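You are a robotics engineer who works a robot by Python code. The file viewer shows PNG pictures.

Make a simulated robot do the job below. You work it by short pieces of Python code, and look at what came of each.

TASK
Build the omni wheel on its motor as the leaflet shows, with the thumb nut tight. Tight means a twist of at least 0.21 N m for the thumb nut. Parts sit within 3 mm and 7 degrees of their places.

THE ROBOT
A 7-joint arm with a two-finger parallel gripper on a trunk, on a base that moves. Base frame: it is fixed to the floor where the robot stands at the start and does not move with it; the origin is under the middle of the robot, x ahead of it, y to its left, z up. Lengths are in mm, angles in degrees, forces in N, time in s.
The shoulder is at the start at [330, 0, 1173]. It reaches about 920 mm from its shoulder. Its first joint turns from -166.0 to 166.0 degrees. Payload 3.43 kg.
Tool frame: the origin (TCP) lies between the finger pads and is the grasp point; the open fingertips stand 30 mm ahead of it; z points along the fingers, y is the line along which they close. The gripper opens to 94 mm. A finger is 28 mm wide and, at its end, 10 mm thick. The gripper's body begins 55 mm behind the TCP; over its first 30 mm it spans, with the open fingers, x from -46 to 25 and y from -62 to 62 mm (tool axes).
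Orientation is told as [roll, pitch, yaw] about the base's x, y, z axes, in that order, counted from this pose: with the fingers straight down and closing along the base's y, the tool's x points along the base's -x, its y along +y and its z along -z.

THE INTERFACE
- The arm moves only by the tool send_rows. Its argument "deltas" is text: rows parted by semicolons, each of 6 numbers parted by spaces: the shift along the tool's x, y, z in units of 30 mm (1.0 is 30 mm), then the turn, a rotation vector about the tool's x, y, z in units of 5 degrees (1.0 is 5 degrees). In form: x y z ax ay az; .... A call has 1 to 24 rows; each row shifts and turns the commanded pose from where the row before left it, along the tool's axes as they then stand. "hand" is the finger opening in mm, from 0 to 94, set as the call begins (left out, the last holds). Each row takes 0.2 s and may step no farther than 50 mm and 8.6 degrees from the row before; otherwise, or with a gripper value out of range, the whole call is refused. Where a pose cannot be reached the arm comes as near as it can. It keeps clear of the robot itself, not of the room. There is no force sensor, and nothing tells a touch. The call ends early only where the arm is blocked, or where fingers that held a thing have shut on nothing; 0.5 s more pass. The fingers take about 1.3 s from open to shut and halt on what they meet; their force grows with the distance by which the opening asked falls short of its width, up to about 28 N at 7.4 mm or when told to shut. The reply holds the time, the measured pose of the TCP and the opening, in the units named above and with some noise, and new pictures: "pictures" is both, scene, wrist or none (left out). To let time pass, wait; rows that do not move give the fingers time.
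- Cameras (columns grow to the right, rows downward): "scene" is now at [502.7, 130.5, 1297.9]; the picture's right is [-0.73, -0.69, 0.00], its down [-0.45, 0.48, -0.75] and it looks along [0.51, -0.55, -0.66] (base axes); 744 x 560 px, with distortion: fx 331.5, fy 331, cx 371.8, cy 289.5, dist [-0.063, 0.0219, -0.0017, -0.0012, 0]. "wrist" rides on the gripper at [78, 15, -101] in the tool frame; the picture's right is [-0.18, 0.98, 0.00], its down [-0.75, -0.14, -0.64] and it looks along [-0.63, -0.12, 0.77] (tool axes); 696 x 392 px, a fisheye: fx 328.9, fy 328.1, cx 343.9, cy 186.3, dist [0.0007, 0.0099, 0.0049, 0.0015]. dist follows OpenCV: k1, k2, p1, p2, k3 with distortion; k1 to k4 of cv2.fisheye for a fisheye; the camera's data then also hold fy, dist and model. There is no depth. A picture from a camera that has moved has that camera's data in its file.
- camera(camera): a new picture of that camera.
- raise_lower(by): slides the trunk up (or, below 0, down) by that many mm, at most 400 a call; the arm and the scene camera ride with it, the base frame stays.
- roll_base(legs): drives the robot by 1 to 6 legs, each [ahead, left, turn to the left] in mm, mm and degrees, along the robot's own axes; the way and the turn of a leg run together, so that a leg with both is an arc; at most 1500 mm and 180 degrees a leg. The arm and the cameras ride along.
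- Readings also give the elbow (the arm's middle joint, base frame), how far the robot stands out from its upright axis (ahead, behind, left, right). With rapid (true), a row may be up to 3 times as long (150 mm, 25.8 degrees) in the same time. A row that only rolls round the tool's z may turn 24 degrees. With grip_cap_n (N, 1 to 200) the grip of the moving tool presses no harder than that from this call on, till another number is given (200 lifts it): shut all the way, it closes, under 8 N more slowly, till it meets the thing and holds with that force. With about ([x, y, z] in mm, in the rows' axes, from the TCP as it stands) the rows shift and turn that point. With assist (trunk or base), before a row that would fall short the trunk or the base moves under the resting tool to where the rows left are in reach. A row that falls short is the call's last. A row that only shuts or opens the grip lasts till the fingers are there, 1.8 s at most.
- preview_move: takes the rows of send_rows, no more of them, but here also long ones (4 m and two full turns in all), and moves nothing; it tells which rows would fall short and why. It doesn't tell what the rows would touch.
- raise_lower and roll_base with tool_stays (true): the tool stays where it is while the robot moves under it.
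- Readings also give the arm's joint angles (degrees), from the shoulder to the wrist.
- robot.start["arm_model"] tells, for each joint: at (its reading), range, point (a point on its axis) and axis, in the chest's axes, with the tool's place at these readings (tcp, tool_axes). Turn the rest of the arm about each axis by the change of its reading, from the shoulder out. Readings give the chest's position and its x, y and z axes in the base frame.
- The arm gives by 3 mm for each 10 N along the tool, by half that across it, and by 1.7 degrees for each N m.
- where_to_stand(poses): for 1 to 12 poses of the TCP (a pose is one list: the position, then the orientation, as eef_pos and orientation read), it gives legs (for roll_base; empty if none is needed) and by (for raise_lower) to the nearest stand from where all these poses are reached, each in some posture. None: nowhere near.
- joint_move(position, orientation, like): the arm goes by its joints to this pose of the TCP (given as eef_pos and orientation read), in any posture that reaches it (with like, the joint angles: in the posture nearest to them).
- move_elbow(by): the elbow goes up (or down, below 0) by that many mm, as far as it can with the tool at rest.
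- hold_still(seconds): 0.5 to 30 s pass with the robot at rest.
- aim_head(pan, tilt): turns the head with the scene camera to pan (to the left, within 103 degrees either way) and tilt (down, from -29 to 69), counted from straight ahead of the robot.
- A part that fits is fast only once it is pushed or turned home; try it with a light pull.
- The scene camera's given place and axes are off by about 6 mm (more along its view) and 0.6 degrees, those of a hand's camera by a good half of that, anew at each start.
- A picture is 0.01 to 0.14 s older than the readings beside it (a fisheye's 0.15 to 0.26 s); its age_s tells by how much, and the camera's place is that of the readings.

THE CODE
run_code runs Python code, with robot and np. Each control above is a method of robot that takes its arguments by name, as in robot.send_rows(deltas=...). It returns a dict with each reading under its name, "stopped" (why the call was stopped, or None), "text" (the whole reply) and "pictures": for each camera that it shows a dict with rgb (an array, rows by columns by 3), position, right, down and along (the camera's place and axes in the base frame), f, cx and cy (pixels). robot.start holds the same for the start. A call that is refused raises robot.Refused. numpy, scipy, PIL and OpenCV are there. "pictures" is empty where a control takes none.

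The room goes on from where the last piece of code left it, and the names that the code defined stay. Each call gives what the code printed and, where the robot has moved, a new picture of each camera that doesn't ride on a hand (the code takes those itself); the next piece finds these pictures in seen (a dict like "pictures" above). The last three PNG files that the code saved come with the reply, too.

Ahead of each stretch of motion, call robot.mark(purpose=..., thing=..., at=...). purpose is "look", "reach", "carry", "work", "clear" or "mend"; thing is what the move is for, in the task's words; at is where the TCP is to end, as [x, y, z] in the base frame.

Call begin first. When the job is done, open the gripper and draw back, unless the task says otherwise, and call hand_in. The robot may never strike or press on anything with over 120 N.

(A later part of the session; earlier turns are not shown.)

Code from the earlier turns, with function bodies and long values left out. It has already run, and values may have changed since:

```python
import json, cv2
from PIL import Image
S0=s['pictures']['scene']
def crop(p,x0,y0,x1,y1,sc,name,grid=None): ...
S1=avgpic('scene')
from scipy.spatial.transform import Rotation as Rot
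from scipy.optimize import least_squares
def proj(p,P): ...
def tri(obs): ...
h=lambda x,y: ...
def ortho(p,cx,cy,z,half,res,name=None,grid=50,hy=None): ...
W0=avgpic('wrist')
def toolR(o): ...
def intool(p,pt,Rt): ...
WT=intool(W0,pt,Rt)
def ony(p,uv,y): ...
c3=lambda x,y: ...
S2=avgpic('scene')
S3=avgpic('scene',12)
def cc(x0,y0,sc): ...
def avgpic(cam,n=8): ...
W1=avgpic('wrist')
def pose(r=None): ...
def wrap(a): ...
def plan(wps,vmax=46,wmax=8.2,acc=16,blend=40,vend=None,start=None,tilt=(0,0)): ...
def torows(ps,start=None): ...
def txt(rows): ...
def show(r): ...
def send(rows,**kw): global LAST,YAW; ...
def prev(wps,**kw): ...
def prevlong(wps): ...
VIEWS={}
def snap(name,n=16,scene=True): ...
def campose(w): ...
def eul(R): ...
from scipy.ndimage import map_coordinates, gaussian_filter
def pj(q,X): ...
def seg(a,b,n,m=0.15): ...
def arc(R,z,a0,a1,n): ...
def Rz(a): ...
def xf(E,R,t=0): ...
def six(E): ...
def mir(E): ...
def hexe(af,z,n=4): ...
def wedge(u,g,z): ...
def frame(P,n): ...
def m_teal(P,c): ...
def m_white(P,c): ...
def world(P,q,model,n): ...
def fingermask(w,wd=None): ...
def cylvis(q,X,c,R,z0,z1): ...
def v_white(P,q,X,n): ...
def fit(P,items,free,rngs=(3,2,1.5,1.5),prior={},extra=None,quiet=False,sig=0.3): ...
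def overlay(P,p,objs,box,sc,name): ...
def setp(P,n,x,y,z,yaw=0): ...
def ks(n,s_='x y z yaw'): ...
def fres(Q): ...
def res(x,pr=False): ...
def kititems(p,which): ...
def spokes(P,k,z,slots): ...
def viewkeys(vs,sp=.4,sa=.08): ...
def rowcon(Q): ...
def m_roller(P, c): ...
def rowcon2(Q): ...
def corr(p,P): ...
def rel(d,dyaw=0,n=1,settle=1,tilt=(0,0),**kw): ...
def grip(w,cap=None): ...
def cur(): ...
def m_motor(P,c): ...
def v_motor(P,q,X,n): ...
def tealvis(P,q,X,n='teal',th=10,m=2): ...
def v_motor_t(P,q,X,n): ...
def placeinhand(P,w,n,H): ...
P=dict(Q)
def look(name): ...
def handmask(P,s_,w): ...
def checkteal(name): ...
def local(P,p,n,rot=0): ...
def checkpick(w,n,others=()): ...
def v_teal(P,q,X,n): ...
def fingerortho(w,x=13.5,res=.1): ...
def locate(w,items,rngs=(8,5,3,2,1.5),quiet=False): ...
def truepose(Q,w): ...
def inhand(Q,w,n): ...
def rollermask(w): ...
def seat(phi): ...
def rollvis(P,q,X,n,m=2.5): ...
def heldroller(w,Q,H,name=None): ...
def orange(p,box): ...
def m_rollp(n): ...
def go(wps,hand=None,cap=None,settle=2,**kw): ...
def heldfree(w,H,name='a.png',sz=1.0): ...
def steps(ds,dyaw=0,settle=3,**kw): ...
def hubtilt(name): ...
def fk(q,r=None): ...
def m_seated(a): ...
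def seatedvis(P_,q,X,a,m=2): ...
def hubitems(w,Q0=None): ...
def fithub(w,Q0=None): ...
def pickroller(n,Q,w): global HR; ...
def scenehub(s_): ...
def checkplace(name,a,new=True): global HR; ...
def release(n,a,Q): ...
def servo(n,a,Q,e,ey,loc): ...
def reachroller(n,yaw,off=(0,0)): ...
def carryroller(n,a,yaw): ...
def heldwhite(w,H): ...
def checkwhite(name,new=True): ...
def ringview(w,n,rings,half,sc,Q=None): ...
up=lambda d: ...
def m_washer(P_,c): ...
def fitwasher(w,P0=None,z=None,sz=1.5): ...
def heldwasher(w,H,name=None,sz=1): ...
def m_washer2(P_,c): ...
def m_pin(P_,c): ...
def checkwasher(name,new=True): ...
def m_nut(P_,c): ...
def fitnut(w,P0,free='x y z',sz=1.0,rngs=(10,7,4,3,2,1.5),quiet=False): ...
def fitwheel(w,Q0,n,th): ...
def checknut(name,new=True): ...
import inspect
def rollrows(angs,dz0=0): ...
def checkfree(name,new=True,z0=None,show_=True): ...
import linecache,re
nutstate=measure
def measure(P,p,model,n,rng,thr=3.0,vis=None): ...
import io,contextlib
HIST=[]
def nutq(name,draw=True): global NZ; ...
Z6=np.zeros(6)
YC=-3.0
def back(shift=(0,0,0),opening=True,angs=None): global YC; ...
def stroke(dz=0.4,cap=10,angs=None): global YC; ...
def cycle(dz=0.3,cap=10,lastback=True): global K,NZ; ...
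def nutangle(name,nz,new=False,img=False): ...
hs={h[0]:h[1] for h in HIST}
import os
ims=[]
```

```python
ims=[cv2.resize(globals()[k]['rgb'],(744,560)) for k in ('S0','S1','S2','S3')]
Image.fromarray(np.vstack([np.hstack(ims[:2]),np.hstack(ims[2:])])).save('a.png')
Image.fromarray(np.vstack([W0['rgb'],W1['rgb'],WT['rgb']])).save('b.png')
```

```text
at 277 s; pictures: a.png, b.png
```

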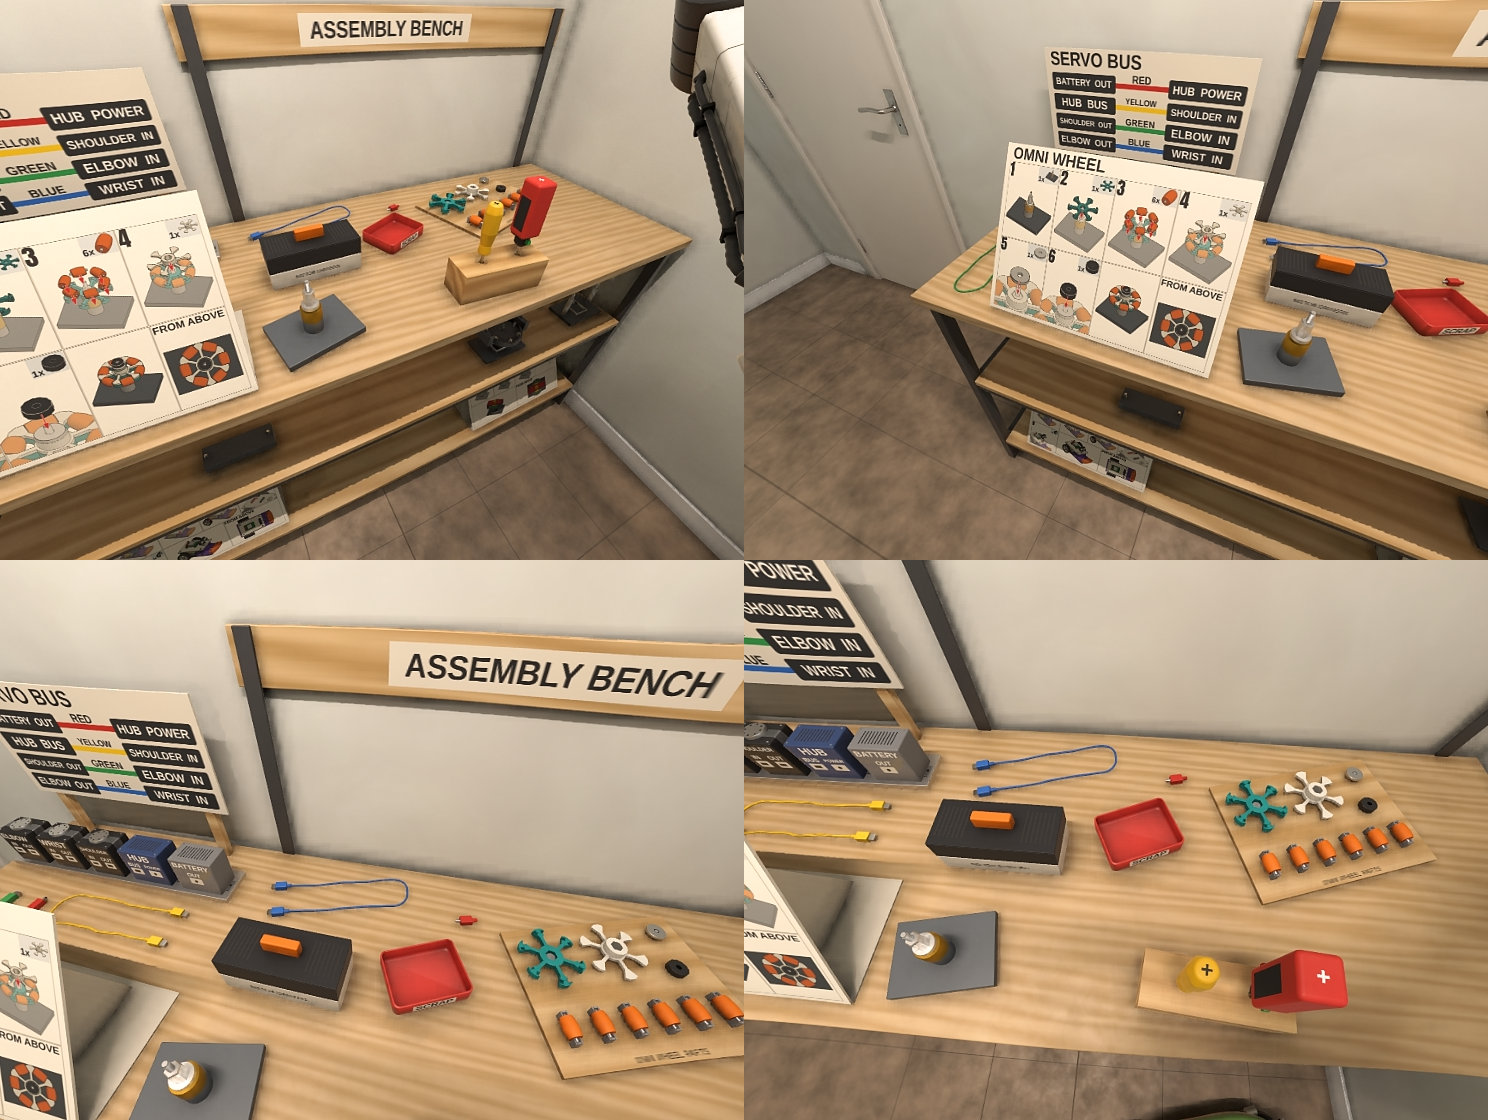

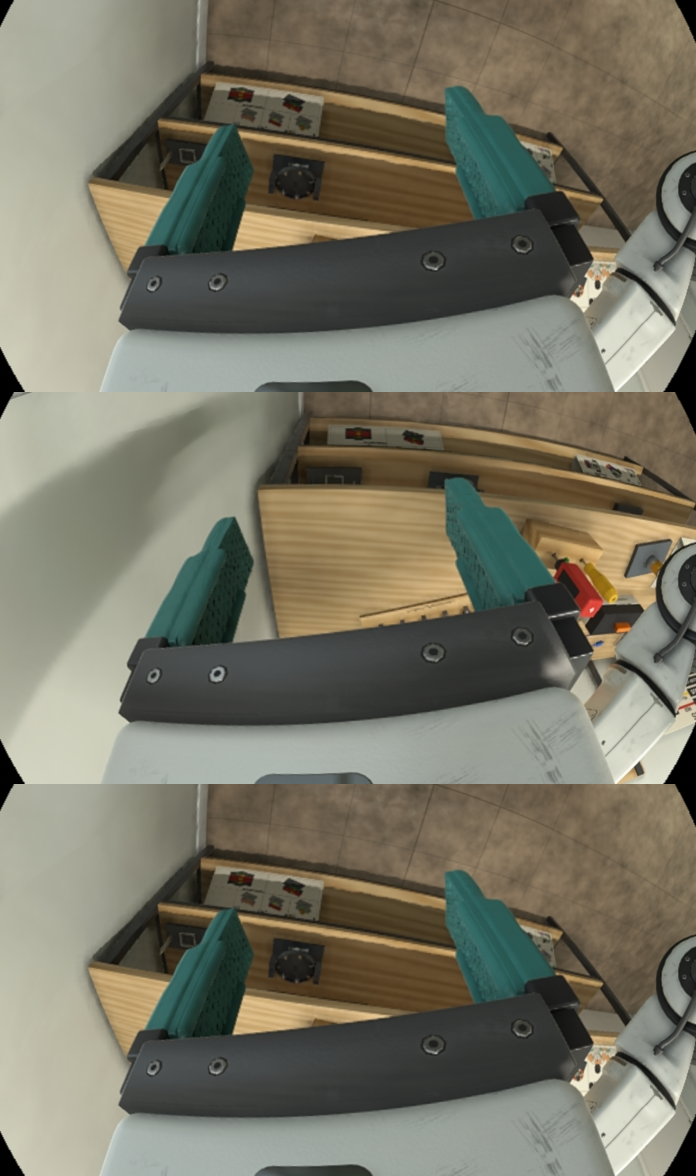

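```python
print({k:round(float(v),2) for k,v in P.items() if k.endswith('.z') or 'board' in k or k.startswith('b')})
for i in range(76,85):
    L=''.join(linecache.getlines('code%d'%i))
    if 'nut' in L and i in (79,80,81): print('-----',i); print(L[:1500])
crop(S0,0,335,250,475,5,'a.png')
```

```text
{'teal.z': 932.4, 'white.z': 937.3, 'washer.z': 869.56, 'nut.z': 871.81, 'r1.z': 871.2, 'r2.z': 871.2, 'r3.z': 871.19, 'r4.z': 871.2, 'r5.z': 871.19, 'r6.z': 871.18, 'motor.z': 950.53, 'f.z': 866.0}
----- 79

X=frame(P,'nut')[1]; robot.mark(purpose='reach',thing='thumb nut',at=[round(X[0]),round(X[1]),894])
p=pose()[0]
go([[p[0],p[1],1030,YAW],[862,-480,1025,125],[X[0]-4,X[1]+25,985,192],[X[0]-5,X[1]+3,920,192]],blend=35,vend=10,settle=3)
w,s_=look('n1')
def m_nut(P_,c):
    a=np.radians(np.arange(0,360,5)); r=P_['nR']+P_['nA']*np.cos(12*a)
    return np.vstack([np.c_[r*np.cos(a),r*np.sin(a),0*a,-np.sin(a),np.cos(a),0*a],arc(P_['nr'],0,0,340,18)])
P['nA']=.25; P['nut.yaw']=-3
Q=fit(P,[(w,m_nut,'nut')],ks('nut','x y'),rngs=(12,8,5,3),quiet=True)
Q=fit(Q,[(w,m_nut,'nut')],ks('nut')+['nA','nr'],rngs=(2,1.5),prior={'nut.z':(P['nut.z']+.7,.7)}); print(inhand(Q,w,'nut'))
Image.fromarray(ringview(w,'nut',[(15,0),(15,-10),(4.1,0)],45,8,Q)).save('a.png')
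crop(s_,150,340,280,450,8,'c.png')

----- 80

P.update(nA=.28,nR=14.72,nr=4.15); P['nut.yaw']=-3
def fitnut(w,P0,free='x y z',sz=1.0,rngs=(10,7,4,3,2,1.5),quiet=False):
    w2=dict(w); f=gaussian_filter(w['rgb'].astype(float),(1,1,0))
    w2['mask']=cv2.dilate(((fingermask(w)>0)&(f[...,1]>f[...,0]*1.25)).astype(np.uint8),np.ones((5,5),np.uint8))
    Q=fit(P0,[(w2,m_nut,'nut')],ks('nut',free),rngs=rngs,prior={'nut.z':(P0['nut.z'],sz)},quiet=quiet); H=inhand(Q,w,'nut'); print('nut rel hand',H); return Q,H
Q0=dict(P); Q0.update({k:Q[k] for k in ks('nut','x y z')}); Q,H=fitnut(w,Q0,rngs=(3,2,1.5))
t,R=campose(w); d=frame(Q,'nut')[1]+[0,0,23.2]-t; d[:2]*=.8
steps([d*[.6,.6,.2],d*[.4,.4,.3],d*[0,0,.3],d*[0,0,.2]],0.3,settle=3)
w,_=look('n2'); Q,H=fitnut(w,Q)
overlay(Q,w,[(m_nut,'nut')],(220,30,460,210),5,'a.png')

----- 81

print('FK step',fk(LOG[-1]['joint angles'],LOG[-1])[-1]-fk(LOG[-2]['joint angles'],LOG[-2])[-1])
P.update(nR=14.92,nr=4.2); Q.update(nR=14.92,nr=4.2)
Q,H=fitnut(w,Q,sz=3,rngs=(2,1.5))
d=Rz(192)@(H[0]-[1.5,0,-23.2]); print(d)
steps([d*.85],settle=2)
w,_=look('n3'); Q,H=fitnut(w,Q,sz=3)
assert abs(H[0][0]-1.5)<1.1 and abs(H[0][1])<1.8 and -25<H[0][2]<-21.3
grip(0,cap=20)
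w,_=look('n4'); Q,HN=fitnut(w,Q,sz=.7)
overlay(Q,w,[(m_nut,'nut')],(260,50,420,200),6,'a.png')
at 277 s; pictures: a.png
```

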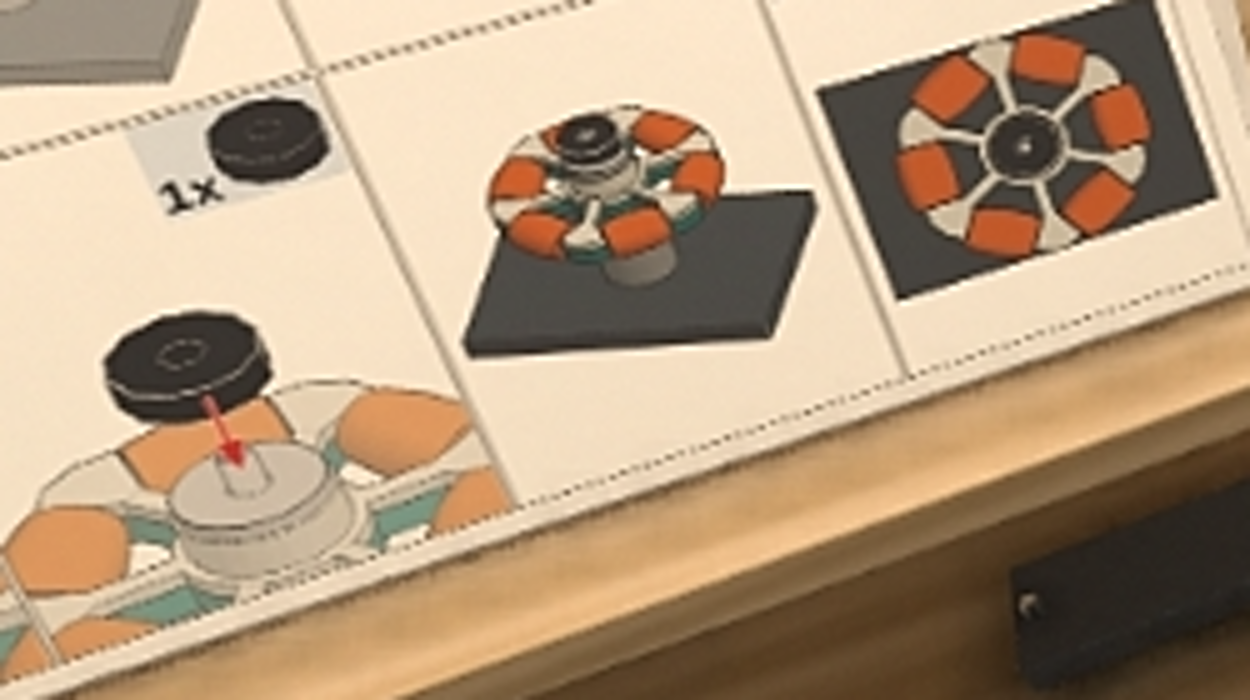

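```python
print({k:round(float(v),2) for k,v in P.items() if k.startswith('motor') or k.startswith('p')})
Image.fromarray(np.vstack([VIEWS['t8']['w']['rgb'],VIEWS['x9']['w']['rgb']])).resize((1044,1176)).save('a.png')
```

```text
{'pa': 55.06, 'pb': 74.53, 'pz': -86.11, 'pyaw': 0.29, 'motor.x': 846.41, 'motor.y': -89.13, 'motor.z': 950.53, 'motor.yaw': -10.38, 'motor.a': 0.0, 'motor.b': 0.0}
at 277 s; pictures: a.png
```

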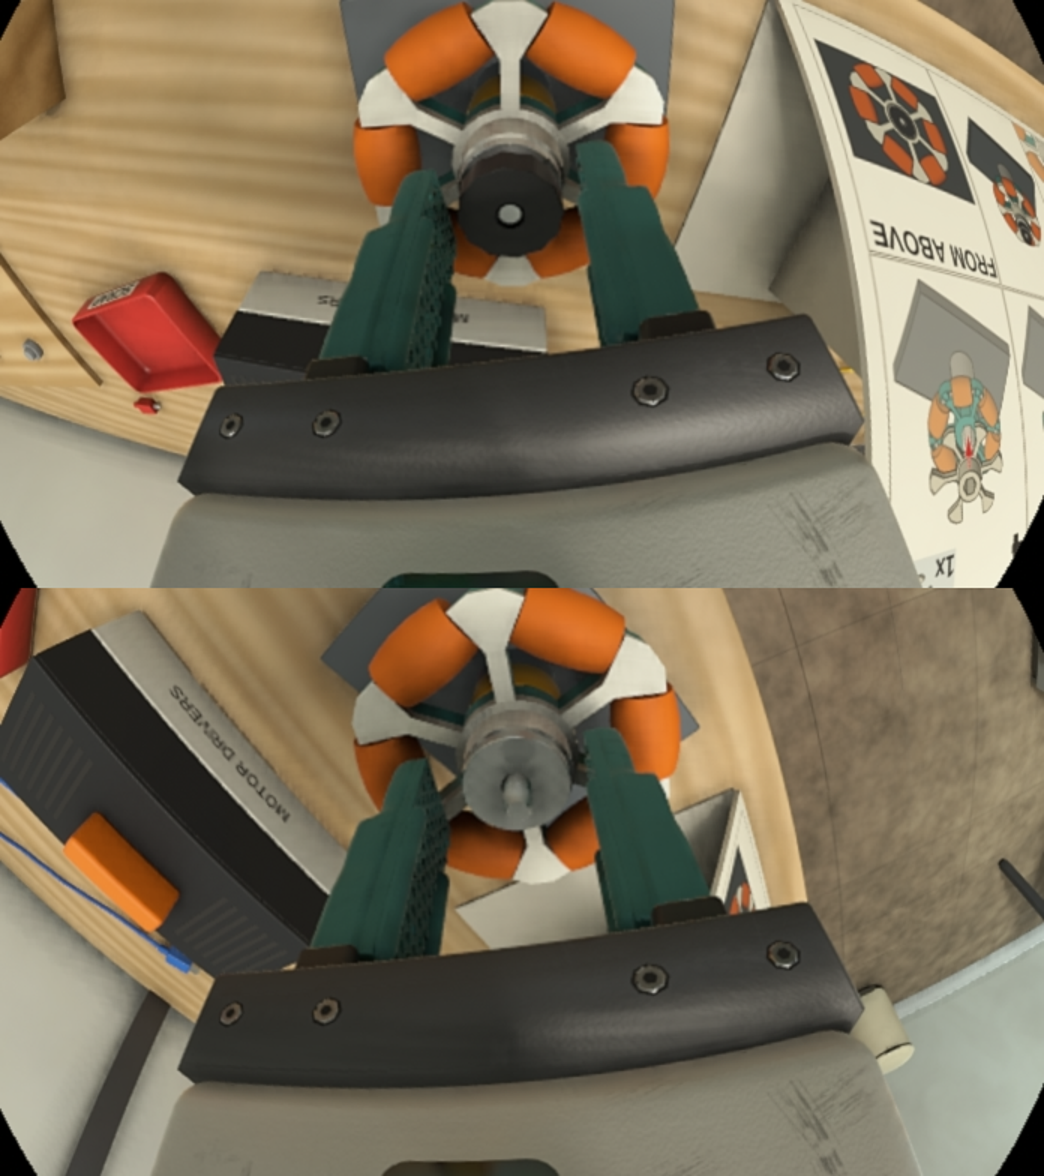

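```python
def m_plate(P_,c):
    a,b=P_['pa'],P_['pb']; z=0
    return np.vstack([seg([a,-b,z],[a,b,z],60,.02),seg([-a,-b,z],[-a,b,z],60,.02),seg([-a,b,z],[a,b,z],44,.02),seg([-a,-b,z],[a,-b,z],44,.02)])
def plateyaw(name,Qn,draw=None):
    w=VIEWS[name]['w']; Q=dict(Qn); setp(Q,'plate',Qn['white.x'],Qn['white.y'],Qn['white.z']-73.2,-10.1); Q['plate.a']=Q['plate.b']=0
    def vis(P_,q,X,nm): return cylvis(q,X,(P_['white.x'],P_['white.y']),60,P_['white.z']-20,P_['white.z']+4)
    Q=fit(Q,[(w,m_plate,'plate',vis)],ks('plate'),rngs=(5,3,2,1.5),prior={'plate.x':(Q['plate.x'],.3),'plate.y':(Q['plate.y'],.3),'plate.z':(Q['plate.z'],1)},quiet=True)
    yaw=eul(truepose(Qn,w)[1])[2]
    print('   %s plate yaw %.2f, white-plate %.2f, hand-plate %.2f'%(name,Q['plate.yaw'],Q['white.yaw']-Q['plate.yaw'],yaw-Q['plate.yaw']),frame(Q,'plate')[1]-frame(Q,'white')[1])
    if draw: overlay(Q,w,[(m_plate,'plate'),(m_white,'white')],(180,0,520,220),3,draw)
    return Q
for n in ('t3','t4','t5','t6','t7','t8'):
    Qn=nutangle(n,hs[n])[2]; plateyaw(n,Qn,'a.png')
# stand in the scene camera: before / after
def relshift(a,b):
    out=[]
    for nm,(x0,y0,x1,y1) in dict(plate_far=(252,355,280,380),plate_near=(250,418,280,445),plate_left=(163,432,185,450),rack=(383,390,420,455),box=(305,300,335,338)).items():
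        A=cv2.cvtColor(a['rgb'],cv2.COLOR_RGB2GRAY).astype(np.float32); B=cv2.cvtColor(b['rgb'],cv2.COLOR_RGB2GRAY).astype(np.float32)
        M=np.float32([[1,0,x0],[0,1,y0]]); _,M=cv2.findTransformECC(A[y0:y1,x0:x1],B,M,cv2.MOTION_TRANSLATION,(3,100,1e-6),None,3)
        out.append('%s (%.2f,%.2f)'%(nm,M[0,2]-x0,M[1,2]-y0))
    print(' '.join(out))
relshift(VIEWS['n12']['s'],VIEWS['t7']['s']); relshift(VIEWS['t7']['s'],VIEWS['t8']['s'])
```

```text
t3 corner at 12.63 (mod 30; base), rel hand 15.78, rel white 24.83, amp 0.27 R 14.96 | hand yaw -3.15 white yaw -12.21 hand-white 9.06 nz 35.40 [ -0.42  -0.85 -53.94]
   t3 plate yaw -10.28, white-plate -1.92, hand-plate 7.13 [ -0.01  -0.06 -72.93]
t4 corner at 12.79 (mod 30; base), rel hand 15.68, rel white 24.92, amp 0.25 R 14.98 | hand yaw -2.88 white yaw -12.13 hand-white 9.25 nz 34.60 [  0.9   -0.21 -53.51]
   t4 plate yaw -10.05, white-plate -2.09, hand-plate 7.16 [ -0.02  -0.1  -73.15]
t5 corner at 12.79 (mod 30; base), rel hand 15.85, rel white 24.87, amp 0.25 R 14.97 | hand yaw -3.06 white yaw -12.08 hand-white 9.02 nz 33.90 [  0.22  -0.9  -53.42]
   t5 plate yaw -10.07, white-plate -2.01, hand-plate 7.01 [  0.     0.02 -72.97]
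t6 corner at 12.71 (mod 30; base), rel hand 15.66, rel white 24.78, amp 0.29 R 14.91 | hand yaw -2.95 white yaw -12.07 hand-white 9.12 nz 33.12 [ -0.58   0.64 -52.46]
   t6 plate yaw -10.11, white-plate -1.96, hand-plate 7.16 [ -0.01  -0.03 -73.27]
t7 corner at 12.76 (mod 30; base), rel hand 15.63, rel white 25.06, amp 0.26 R 14.99 | hand yaw -2.87 white yaw -12.31 hand-white 9.44 nz 32.56 [  0.22  -1.55 -53.44]
   t7 plate yaw -10.03, white-plate -2.28, hand-plate 7.16 [ -0.    -0.02 -72.93]
t8 corner at 24.89 (mod 30; base), rel hand 27.58, rel white 7.89, amp 0.29 R 15.01 | hand yaw -2.69 white yaw -13.00 hand-white 10.31 nz 32.47 [  0.4   -0.69 -52.24]
   t8 plate yaw -10.38, white-plate -2.62, hand-plate 7.69 [ -0.01  -0.05 -72.3 ]
plate_far (0.47,0.19) plate_near (0.43,0.12) plate_left (0.87,-0.13) rack (0.06,0.05) box (0.40,0.44)
plate_far (-0.69,-0.64) plate_near (-0.85,-0.34) plate_left (-1.68,-0.38) rack (0.18,-0.30) box (-0.36,-1.23)
at 277 s; pictures: a.png
```

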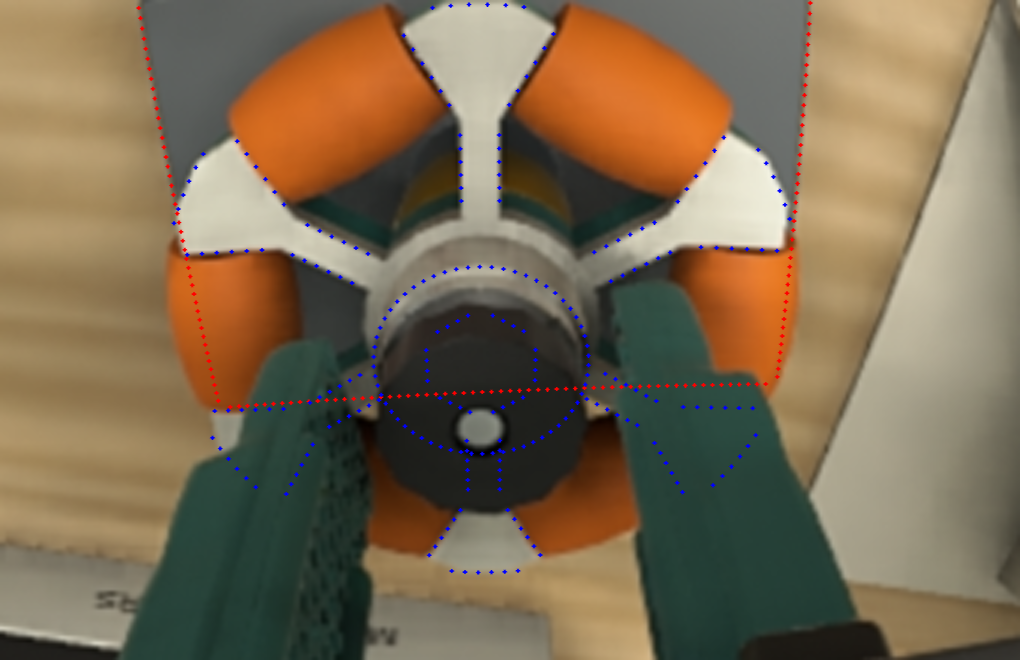

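```python
robot.mark(purpose='work',thing='thumb nut',at=[845.4,-88,989])
back(opening=False,angs=[-12,-24,-22,-11,-3.2])
print(YC)
send([Z6],hand=0,grip_cap_n=22)
ph,o1,Qn=nutangle('u1',32.3,new=True); plateyaw('u1',Qn)
send(rollrows([3,4,4,3,1])+[Z6]*2); YC-=15
print(YC)
ph,o2,Qn=nutangle('u2',32.3,new=True); plateyaw('u2',Qn,'a.png')
Image.fromarray(np.hstack([o1,o2])).save('b.png')
relshift(VIEWS['u1']['s'],VIEWS['u2']['s'])
```

```text
t 278.5 pos [845.4, -86.6, 989.8] ori [-0.2, 0.0, 69.3] w 40.4 q [-99.8, 87.0, 108.3, 107.3, 98.6, 73.3, 91.4] elbow [514.0, -78.3, 1293.7] chest [475.8, -446.8, 1324.6]  
69.2
t 279.7 pos [844.8, -87.8, 990.5] ori [-0.3, 0.0, 69.3] w 28.3 q [-99.8, 86.9, 108.3, 107.2, 98.7, 73.1, 91.3] elbow [514.0, -78.3, 1293.7] chest [476.0, -446.8, 1324.5]  
u1 corner at 24.03 (mod 30; base), rel hand 14.74, rel white 7.03, amp 0.30 R 14.71 | hand yaw 69.29 white yaw -13.00 hand-white 82.29 nz 32.98 [ -0.34   0.04 -52.72]
   u1 plate yaw -10.11, white-plate -2.89, hand-plate 79.40 [ -0.11   0.02 -73.68]
t 281.2 pos [845.1, -87.8, 990.5] ori [-0.3, 0.0, 54.9] w 28.3 q [-99.5, 87.8, 109.1, 107.2, 98.1, 72.2, 105.6] elbow [515.1, -76.7, 1300.1] chest [476.2, -446.6, 1324.5]  
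54.2
u2 corner at 11.29 (mod 30; base), rel hand 16.60, rel white 25.11, amp 0.29 R 14.73 | hand yaw 54.69 white yaw -13.82 hand-white 68.51 nz 32.81 [ -0.6    0.07 -52.55]
   u2 plate yaw -10.60, white-plate -3.22, hand-plate 65.29 [ -0.08  -0.04 -73.5 ]
plate_far (0.19,-0.04) plate_near (0.18,0.05) plate_left (0.05,-0.03) rack (0.17,-0.00) box (0.14,-0.05)
at 281 s; pictures: scene, a.png, b.png
```

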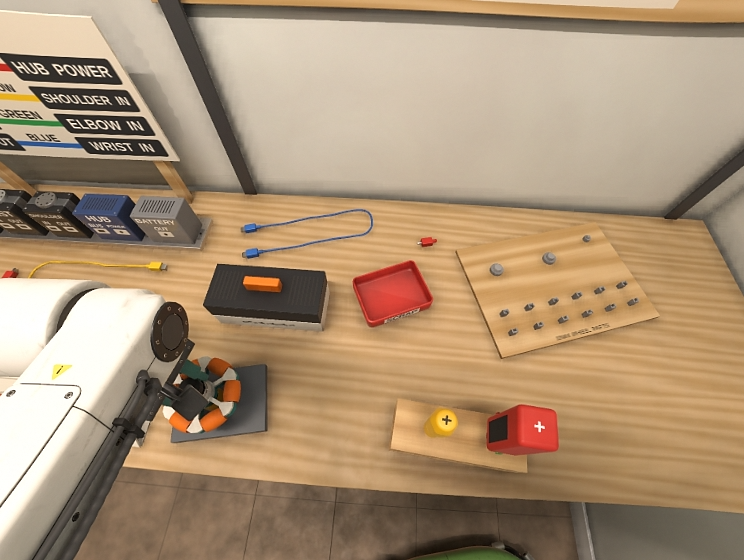

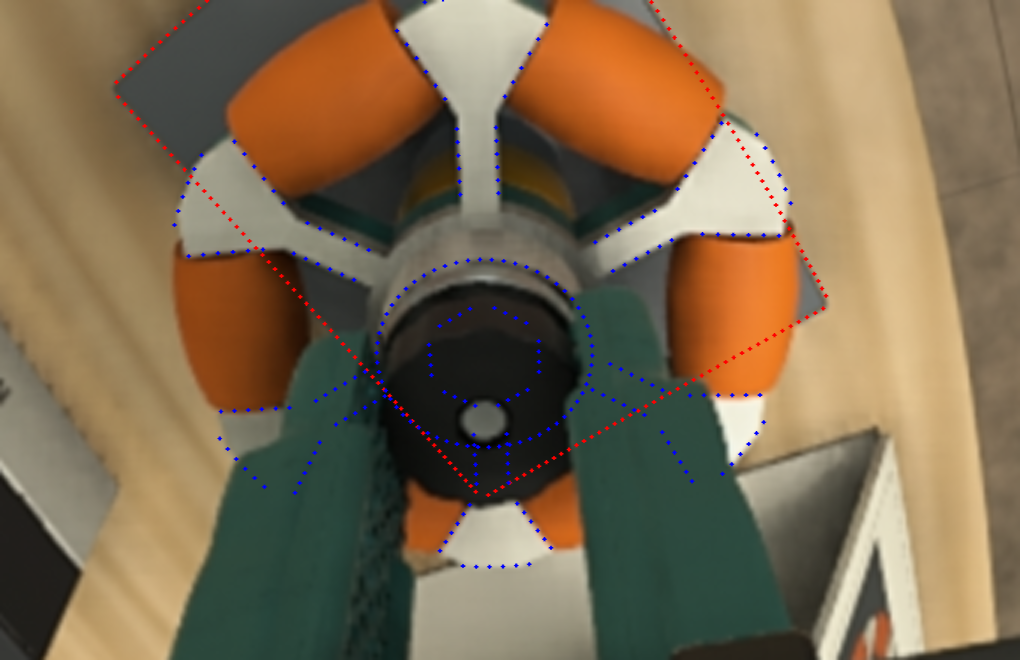

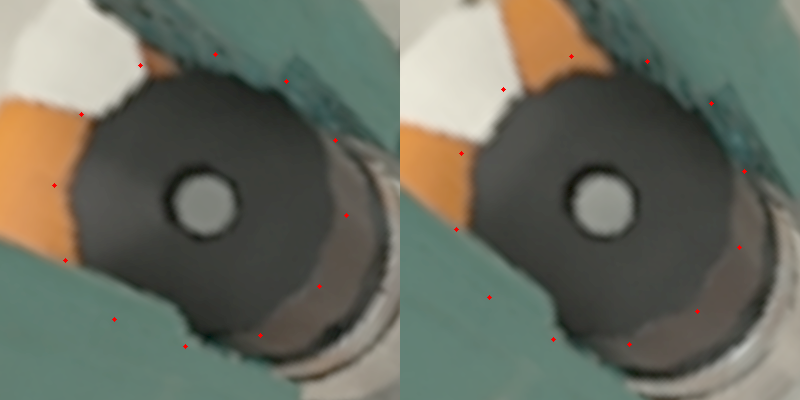

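```python
def rays(w,uv):
    K=np.array([[w['f'],0,w['cx']],[0,w.get('fy',w['f']),w['cy']],[0,0,1]]); x=(uv-[K[0,2],K[1,2]])/[K[0,0],K[1,1]]
    td=np.linalg.norm(x,axis=1); th=td.copy(); k=w['dist']
    for _ in range(20): th=td/(1+k[0]*th**2+k[1]*th**4+k[2]*th**6+k[3]*th**8)
    return np.c_[x/td[:,None]*np.sin(th)[:,None],np.cos(th)]
def relyaw(na,nb,out=None):
    ims=[]; ys=[]
    for n in (na,nb):
        w=VIEWS[n]['w']; q=corr(w,P); t,R=truepose(P,w); ys.append(eul(R)[2])
        m=np.ones(w['rgb'].shape[:2],np.uint8)*255; m[w['mask']>0]=0
        cv2.fillPoly(m,[np.int32([[135,250],[550,200],[585,280],[630,392],[90,392]])],0); cv2.rectangle(m,(215,0),(470,260),0,-1)
        yy,xx=np.mgrid[:392,:696]; m[np.hypot(xx-344,yy-186)>340]=0; m[:3]=0; m[-3:]=0
        q2=dict(q); q2['rgb']=np.dstack([m]*3)
        ims.append((cv2.cvtColor(ortho(q,845,-88,849.5,330,1.,grid=0),cv2.COLOR_RGB2GRAY),cv2.erode((ortho(q2,845,-88,849.5,330,1.,grid=0)[...,0]>250).astype(np.uint8),np.ones((21,21),np.uint8)),q,t,R))
    A,mA,qa,ta,Ra=ims[0]; B,mB,qb,tb,Rb=ims[1]
    p0=cv2.goodFeaturesToTrack(A,600,.001,6,mask=mA&mB); p1,st,_=cv2.calcOpticalFlowPyrLK(A,B,p0,None,winSize=(19,19),maxLevel=2); p2,st2,_=cv2.calcOpticalFlowPyrLK(B,A,p1,None,winSize=(19,19),maxLevel=2)
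    ok=(st.ravel()>0)&(st2.ravel()>0)&(np.linalg.norm(p2-p0,axis=2).ravel()<.3); p0=p0[ok,0]; p1=p1[ok,0]
    W=lambda p: np.c_[845+330-p[:,1],-88+330-p[:,0],np.full(len(p),849.5)]
    da=W(p0)-qa['position']; db=W(p1)-qb['position']; da/=np.linalg.norm(da,axis=1)[:,None]; db/=np.linalg.norm(db,axis=1)[:,None]
    flow=p1-p0; onb=np.linalg.norm(flow,axis=1)<2.5
    if out:
        im=cv2.cvtColor(A//2+B//2,cv2.COLOR_GRAY2RGB); im=cv2.resize(im,None,fx=2,fy=2)
        for a,b in zip(p0,p1): cv2.line(im,tuple((a*2).astype(int).tolist()),tuple((a*2+(b-a)*6).astype(int).tolist()),(255,0,0),1); cv2.circle(im,tuple((a*2).astype(int).tolist()),2,(0,0,255),-1)
        Image.fromarray(im).save(out)
    return ims,ys
def edgeyaw(n):
    w=VIEWS[n]['w']; Q=dict(P); setp(Q,'edge',775,-88,849.5,-10); Q['edge.a']=Q['edge.b']=0
    return Q,w
ims,ys=relyaw('u1','u2','a.png'); print(ys)
```

```text
[np.float64(69.29236574777218), np.float64(54.692939580238004)]
at 281 s; pictures: a.png
```

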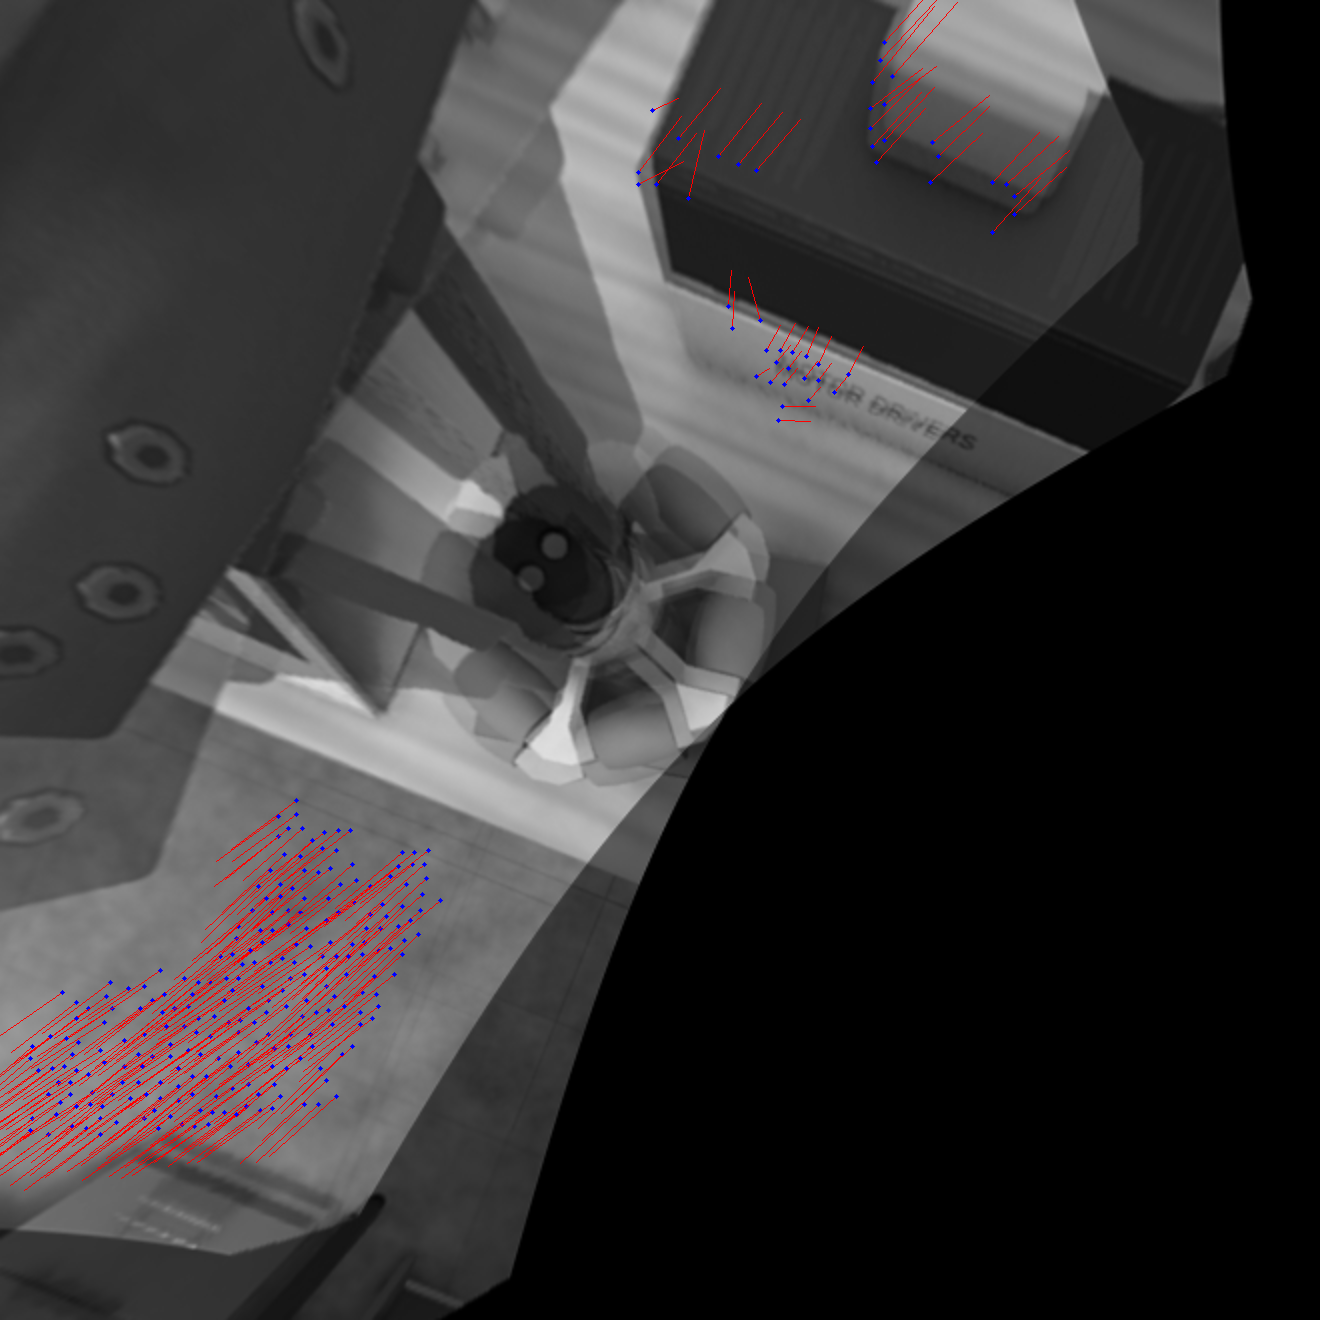

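```python
def floorturn(na,nb):
    D=[]
    C=np.array([-50.,550.]); half=800; res=3.
    for n in (na,nb):
        w=VIEWS[n]['w']; q=corr(w,P); t,R=truepose(P,w)
        m=np.ones(w['rgb'].shape[:2],np.uint8)*255
        cv2.fillPoly(m,[np.int32([[135,250],[550,200],[585,280],[630,392],[90,392]])],0); cv2.rectangle(m,(0,0),(470,392),0,-1)
        yy,xx=np.mgrid[:392,:696]; m[np.hypot(xx-344,yy-186)>345]=0; m[:3]=0; m[-3:]=0
        q2=dict(q); q2['rgb']=np.dstack([m]*3)
        A=cv2.cvtColor(ortho(q,*C,0,half,res,grid=0),cv2.COLOR_RGB2GRAY).astype(np.float32); A=np.clip(128+900*(A/(gaussian_filter(A,8)+1e-3)-1),0,255).astype(np.uint8)
        M=(ortho(q2,*C,0,half,res,grid=0)[...,0]>250).astype(np.uint8)
        D.append((A,cv2.erode(M,np.ones((31,31),np.uint8)),q['position'],eul(R)))
    (A,mA,ca,ea),(B,mB,cb,eb)=D
    p0=cv2.goodFeaturesToTrack(A,800,.001,7,mask=mA&mB); kw=dict(winSize=(21,21),maxLevel=1)
    p1,st,_=cv2.calcOpticalFlowPyrLK(A,B,p0,None,**kw); p2,st2,_=cv2.calcOpticalFlowPyrLK(B,A,p1,None,**kw)
    ok=(st.ravel()>0)&(st2.ravel()>0)&(np.linalg.norm(p2-p0,axis=2).ravel()<.2)&(np.linalg.norm(p1-p0,axis=2).ravel()<6); p0=p0[ok,0]; p1=p1[ok,0]
    W=lambda p: np.c_[C[0]+half-p[:,1]*res,C[1]+half-p[:,0]*res,np.zeros(len(p))]
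    nrm=lambda d:d/np.linalg.norm(d,axis=1)[:,None]
    db=nrm(W(p1)-cb)
    f=lambda x:np.r_[((Rot.from_rotvec(np.radians(x[:3])).apply(db)-nrm(W(p0)-cb-x[3:]))*329/.2).ravel(),x[3:]/.5]
    o=least_squares(f,np.zeros(6),loss='cauchy'); sd=np.sqrt(np.diag(np.linalg.pinv(o.jac.T@o.jac)))
    print(na,nb,len(p0),'corr',np.round(o.x,3),'sd yaw %.3f'%sd[2],'res %.2f'%np.median(abs(o.fun)),'=> true turn %.2f'%(ea[2]-eb[2]-o.x[2]))
    return ea[2]-eb[2]-o.x[2]
tt=floorturn('u1','u2'); print('lag %.2f deg -> %.2f N m'%(15-tt,(15-tt)/1.7))
```

```text
u1 u2 586 corr [-0.16  0.07  0.39  0.03  0.18  0.11] sd yaw 0.009 res 0.15 => true turn 14.21
lag 0.79 deg -> 0.47 N m
at 281 s; pictures: none, as the robot has not moved
```

```python
robot.mark(purpose='work',thing='thumb nut',at=[845.2,-87.8,990])
send(rollrows([3,3,3,1])+[Z6]*2); YC-=10
ph,o3,Qn=nutangle('u3',32.3,new=True); plateyaw('u3',Qn,'a.png')
t2=floorturn('u2','u3'); lag=25-tt-t2; print('lag %.2f deg -> %.2f N m'%(lag,lag/1.7))
Image.fromarray(np.hstack([o1,o2,o3])).save('b.png')
relshift(VIEWS['u1']['s'],VIEWS['u3']['s'])
```

```text
t 282.5 pos [845.7, -87.5, 989.7] ori [-0.3, 0.0, 44.8] w 28.7 q [-99.3, 88.4, 109.6, 107.3, 97.6, 71.6, 115.6] elbow [518.3, -76.8, 1301.9] chest [475.9, -446.6, 1324.6]  
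u3 corner at 7.78 (mod 30; base), rel hand 23.01, rel white 21.81, amp 0.26 R 14.84 | hand yaw 44.77 white yaw -14.03 hand-white 58.80 nz 33.02 [  0.47   0.04 -52.45]
   u3 plate yaw -10.40, white-plate -3.63, hand-plate 55.17 [ -0.13   0.18 -73.4 ]
u2 u3 483 corr [ 0.04 -0.19 -0.36  0.82 -0.03  1.12] sd yaw 0.013 res 0.15 => true turn 10.29
lag 0.50 deg -> 0.30 N m
plate_far (0.31,-0.15) plate_near (0.15,-0.13) plate_left (-0.32,-0.08) rack (0.14,-0.09) box (0.16,-0.14)
at 283 s; pictures: scene, a.png, b.png
```

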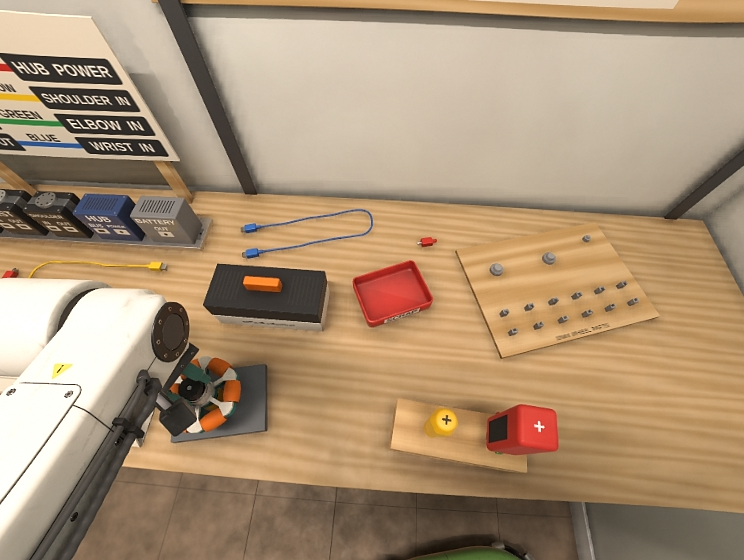

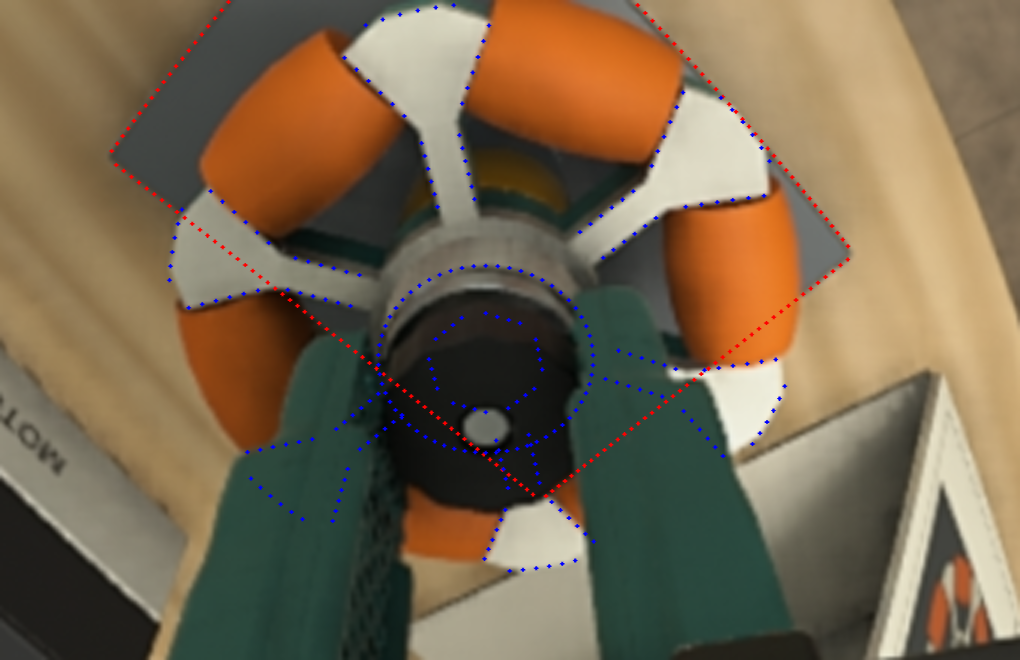

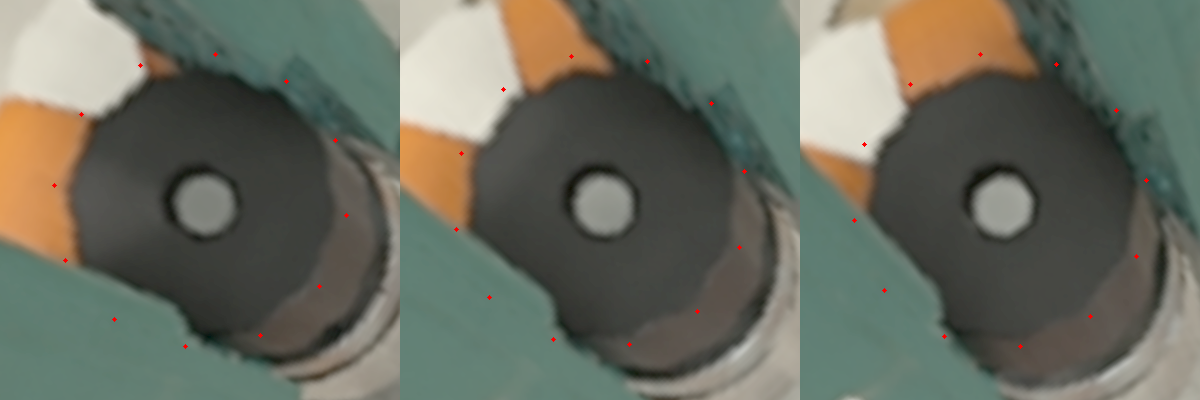

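```python
print({k:round(float(v),2) for k,v in P.items() if 'AF' in k or 'yaw' in k})
def patchshift(a,b,box):
    x0,y0,x1,y1=box
    A=a['rgb'][...,2].astype(np.float32); B=b['rgb'][...,2].astype(np.float32)
    M=np.float32([[1,0,x0],[0,1,y0]]); _,M=cv2.findTransformECC(A[y0:y1,x0:x1],B,M,cv2.MOTION_TRANSLATION,(3,100,1e-6),None,1); return M[:,2]-[x0,y0]
for n in ('t7','t8','u1','u2','u3'):
    a,b=VIEWS['t6']['s'],VIEWS[n]['s']
    print(n,'spoke near',patchshift(a,b,(186,419,208,435)),'spoke right',patchshift(a,b,(222,400,240,419)),'spoke far',patchshift(a,b,(222,365,241,382)),'plate near',patchshift(a,b,(250,418,280,445)),'plate far',patchshift(a,b,(252,355,280,380)),'plate left',patchshift(a,b,(163,434,185,450)))
ims=[cv2.resize(VIEWS[n]['s']['rgb'][345:450,150:280],None,fx=5,fy=5,interpolation=cv2.INTER_CUBIC) for n in ('t6','u3')]
Image.fromarray(np.hstack(ims)).save('a.png')
crop((255*(VIEWS['u3']['w']['rgb']/255.)**.7).astype(np.uint8),200,0,500,220,4,'b.png')
```

```text
{'tAF': 17.35, 'hAF': 17.13, 'teal.yaw': -11.9, 'white.yaw': -12.0, 'washer.yaw': 0.0, 'nut.yaw': -3.0, 'r1.yaw': -4.73, 'r2.yaw': -4.86, 'r3.yaw': -4.83, 'r4.yaw': -4.85, 'r5.yaw': -4.75, 'r6.yaw': -4.85, 'pyaw': 0.29, 'mAF': 14.98, 'motor.yaw': -10.38, 'f.yaw': -56.51}
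t7 spoke near [1.47 0.23] spoke right [1.2  0.37] spoke far [1.2  0.67] plate near [0.79 0.14] plate far [0.7  0.42] plate left [ 1.4  -0.01]
t8 spoke near [-0.6  -0.25] spoke right [-0.3   0.18] spoke far [0.13 0.09] plate near [-0.18 -0.18] plate far [-0.02 -0.29] plate left [-0.3  -0.31]
u1 spoke near [0.76 0.28] spoke right [0.9  0.86] spoke far [1.23 0.95] plate near [0.53 0.2 ] plate far [0.59 0.5 ] plate left [0.97 0.11]
u2 spoke near [0.64 0.22] spoke right [0.81 1.12] spoke far [1.4  1.19] plate near [0.66 0.21] plate far [0.74 0.47] plate left [1.05 0.05]
u3 spoke near [0.88 0.65] spoke right [0.75 1.17] spoke far [1.47 1.23] plate near [0.67 0.04] plate far [0.76 0.41] plate left [1.03 0.1 ]
at 283 s; pictures: a.png, b.png
```

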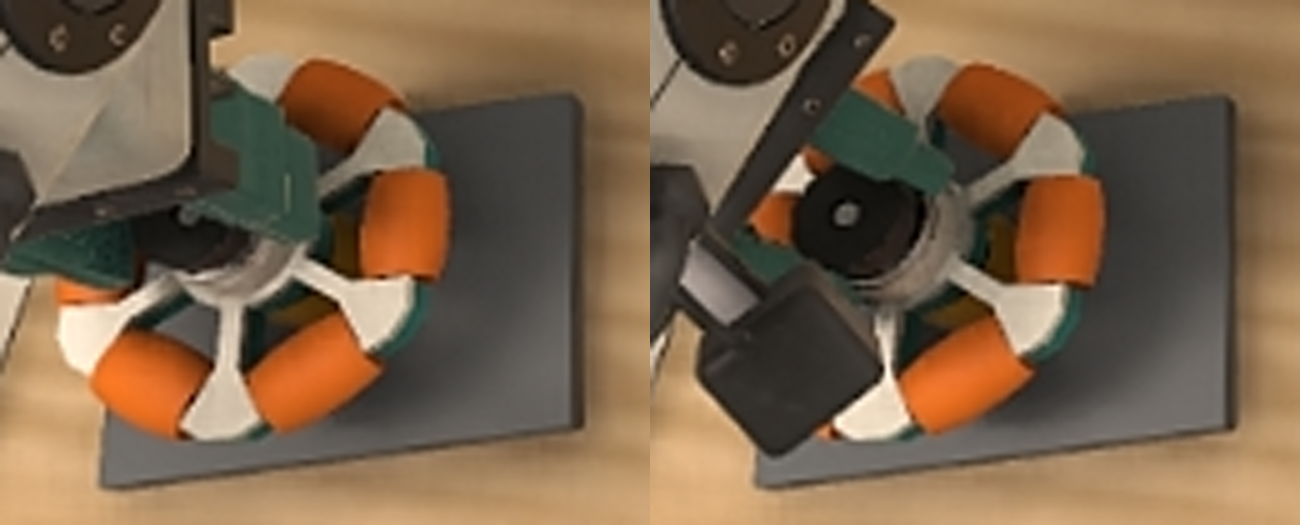

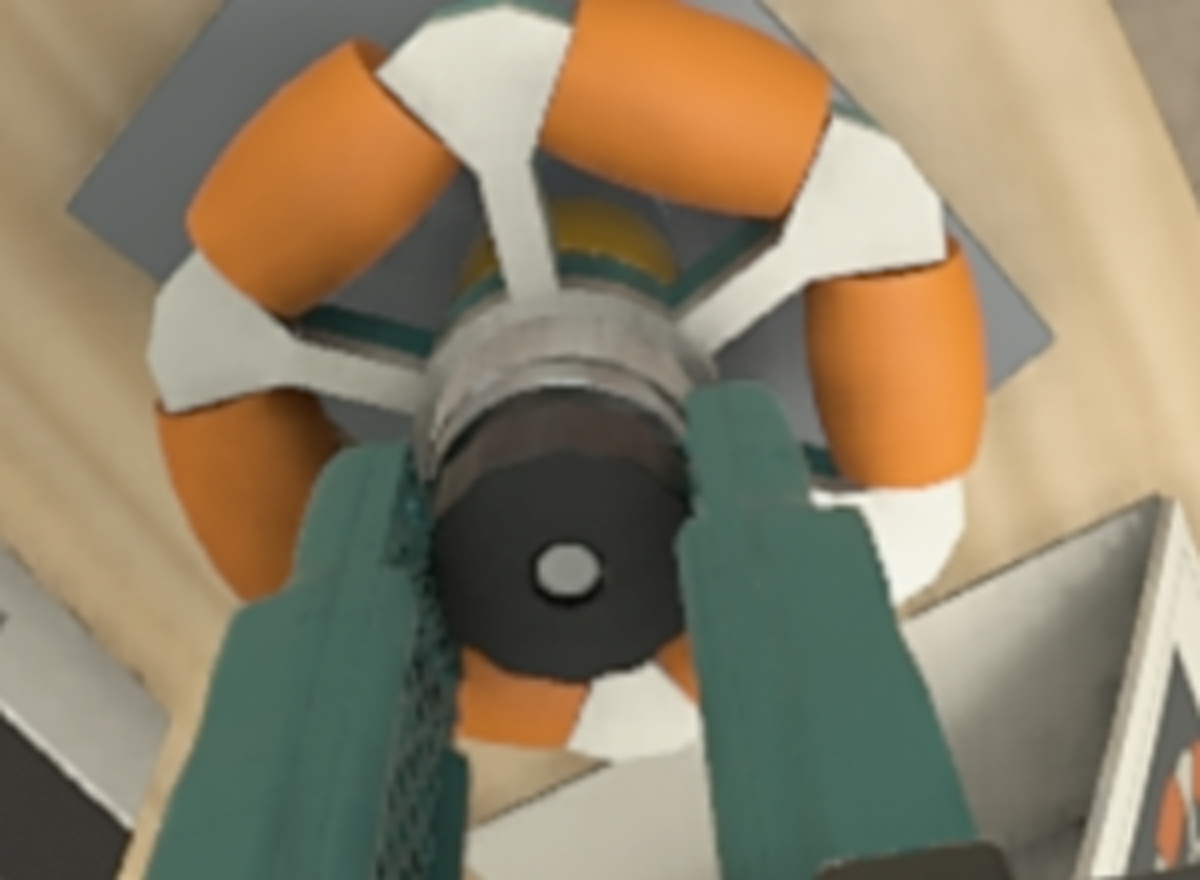

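```python
ims=[]
for n in ('k1','k2','k3','k4','k5','k6'):
    ims.append(cv2.resize((255*(VIEWS[n]['w']['rgb']/255.)**.8).astype(np.uint8)[0:220,220:480],None,fx=2.4,fy=2.4,interpolation=cv2.INTER_CUBIC))
Image.fromarray(np.vstack([np.hstack(ims[:3]),np.hstack(ims[3:])])).save('a.png')
ims=[]
for S in (S0,S1,S2,S3):
    u=pj(S,np.array([[846,-89,930.]]))[0].astype(int); ims.append(cv2.resize(S['rgb'][u[1]-32:u[1]+32,u[0]-32:u[0]+32],None,fx=9,fy=9,interpolation=cv2.INTER_CUBIC))
Image.fromarray(np.vstack([np.hstack(ims[:2]),np.hstack(ims[2:])])).save('b.png')
ims=[]
for n in ('q1f','qr2z','qr3z','qr4z','qr5z','qr6z'):
    w=VIEWS[n]['w']; u=pj(corr(w,P),np.array([[845.4,-88.2,945.]]))[0].astype(int); print(n,u)
    M=np.float32([[6,0,-(u[0]-45)*6],[0,6,-(u[1]-45)*6]]); ims.append(cv2.warpAffine(w['rgb'],M,(540,540),flags=cv2.INTER_CUBIC))
Image.fromarray(np.vstack([np.hstack(ims[:3]),np.hstack(ims[3:])])).save('c.png')
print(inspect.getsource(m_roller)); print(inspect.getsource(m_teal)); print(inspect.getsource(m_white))
```

```text
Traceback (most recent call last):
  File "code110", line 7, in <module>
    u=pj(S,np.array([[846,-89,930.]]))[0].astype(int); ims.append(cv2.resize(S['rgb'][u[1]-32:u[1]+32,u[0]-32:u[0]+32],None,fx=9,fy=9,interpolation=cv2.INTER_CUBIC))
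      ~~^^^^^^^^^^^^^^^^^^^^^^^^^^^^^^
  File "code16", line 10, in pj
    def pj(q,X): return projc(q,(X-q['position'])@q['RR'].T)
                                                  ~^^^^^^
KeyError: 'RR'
at 283 s; pictures: a.png
```

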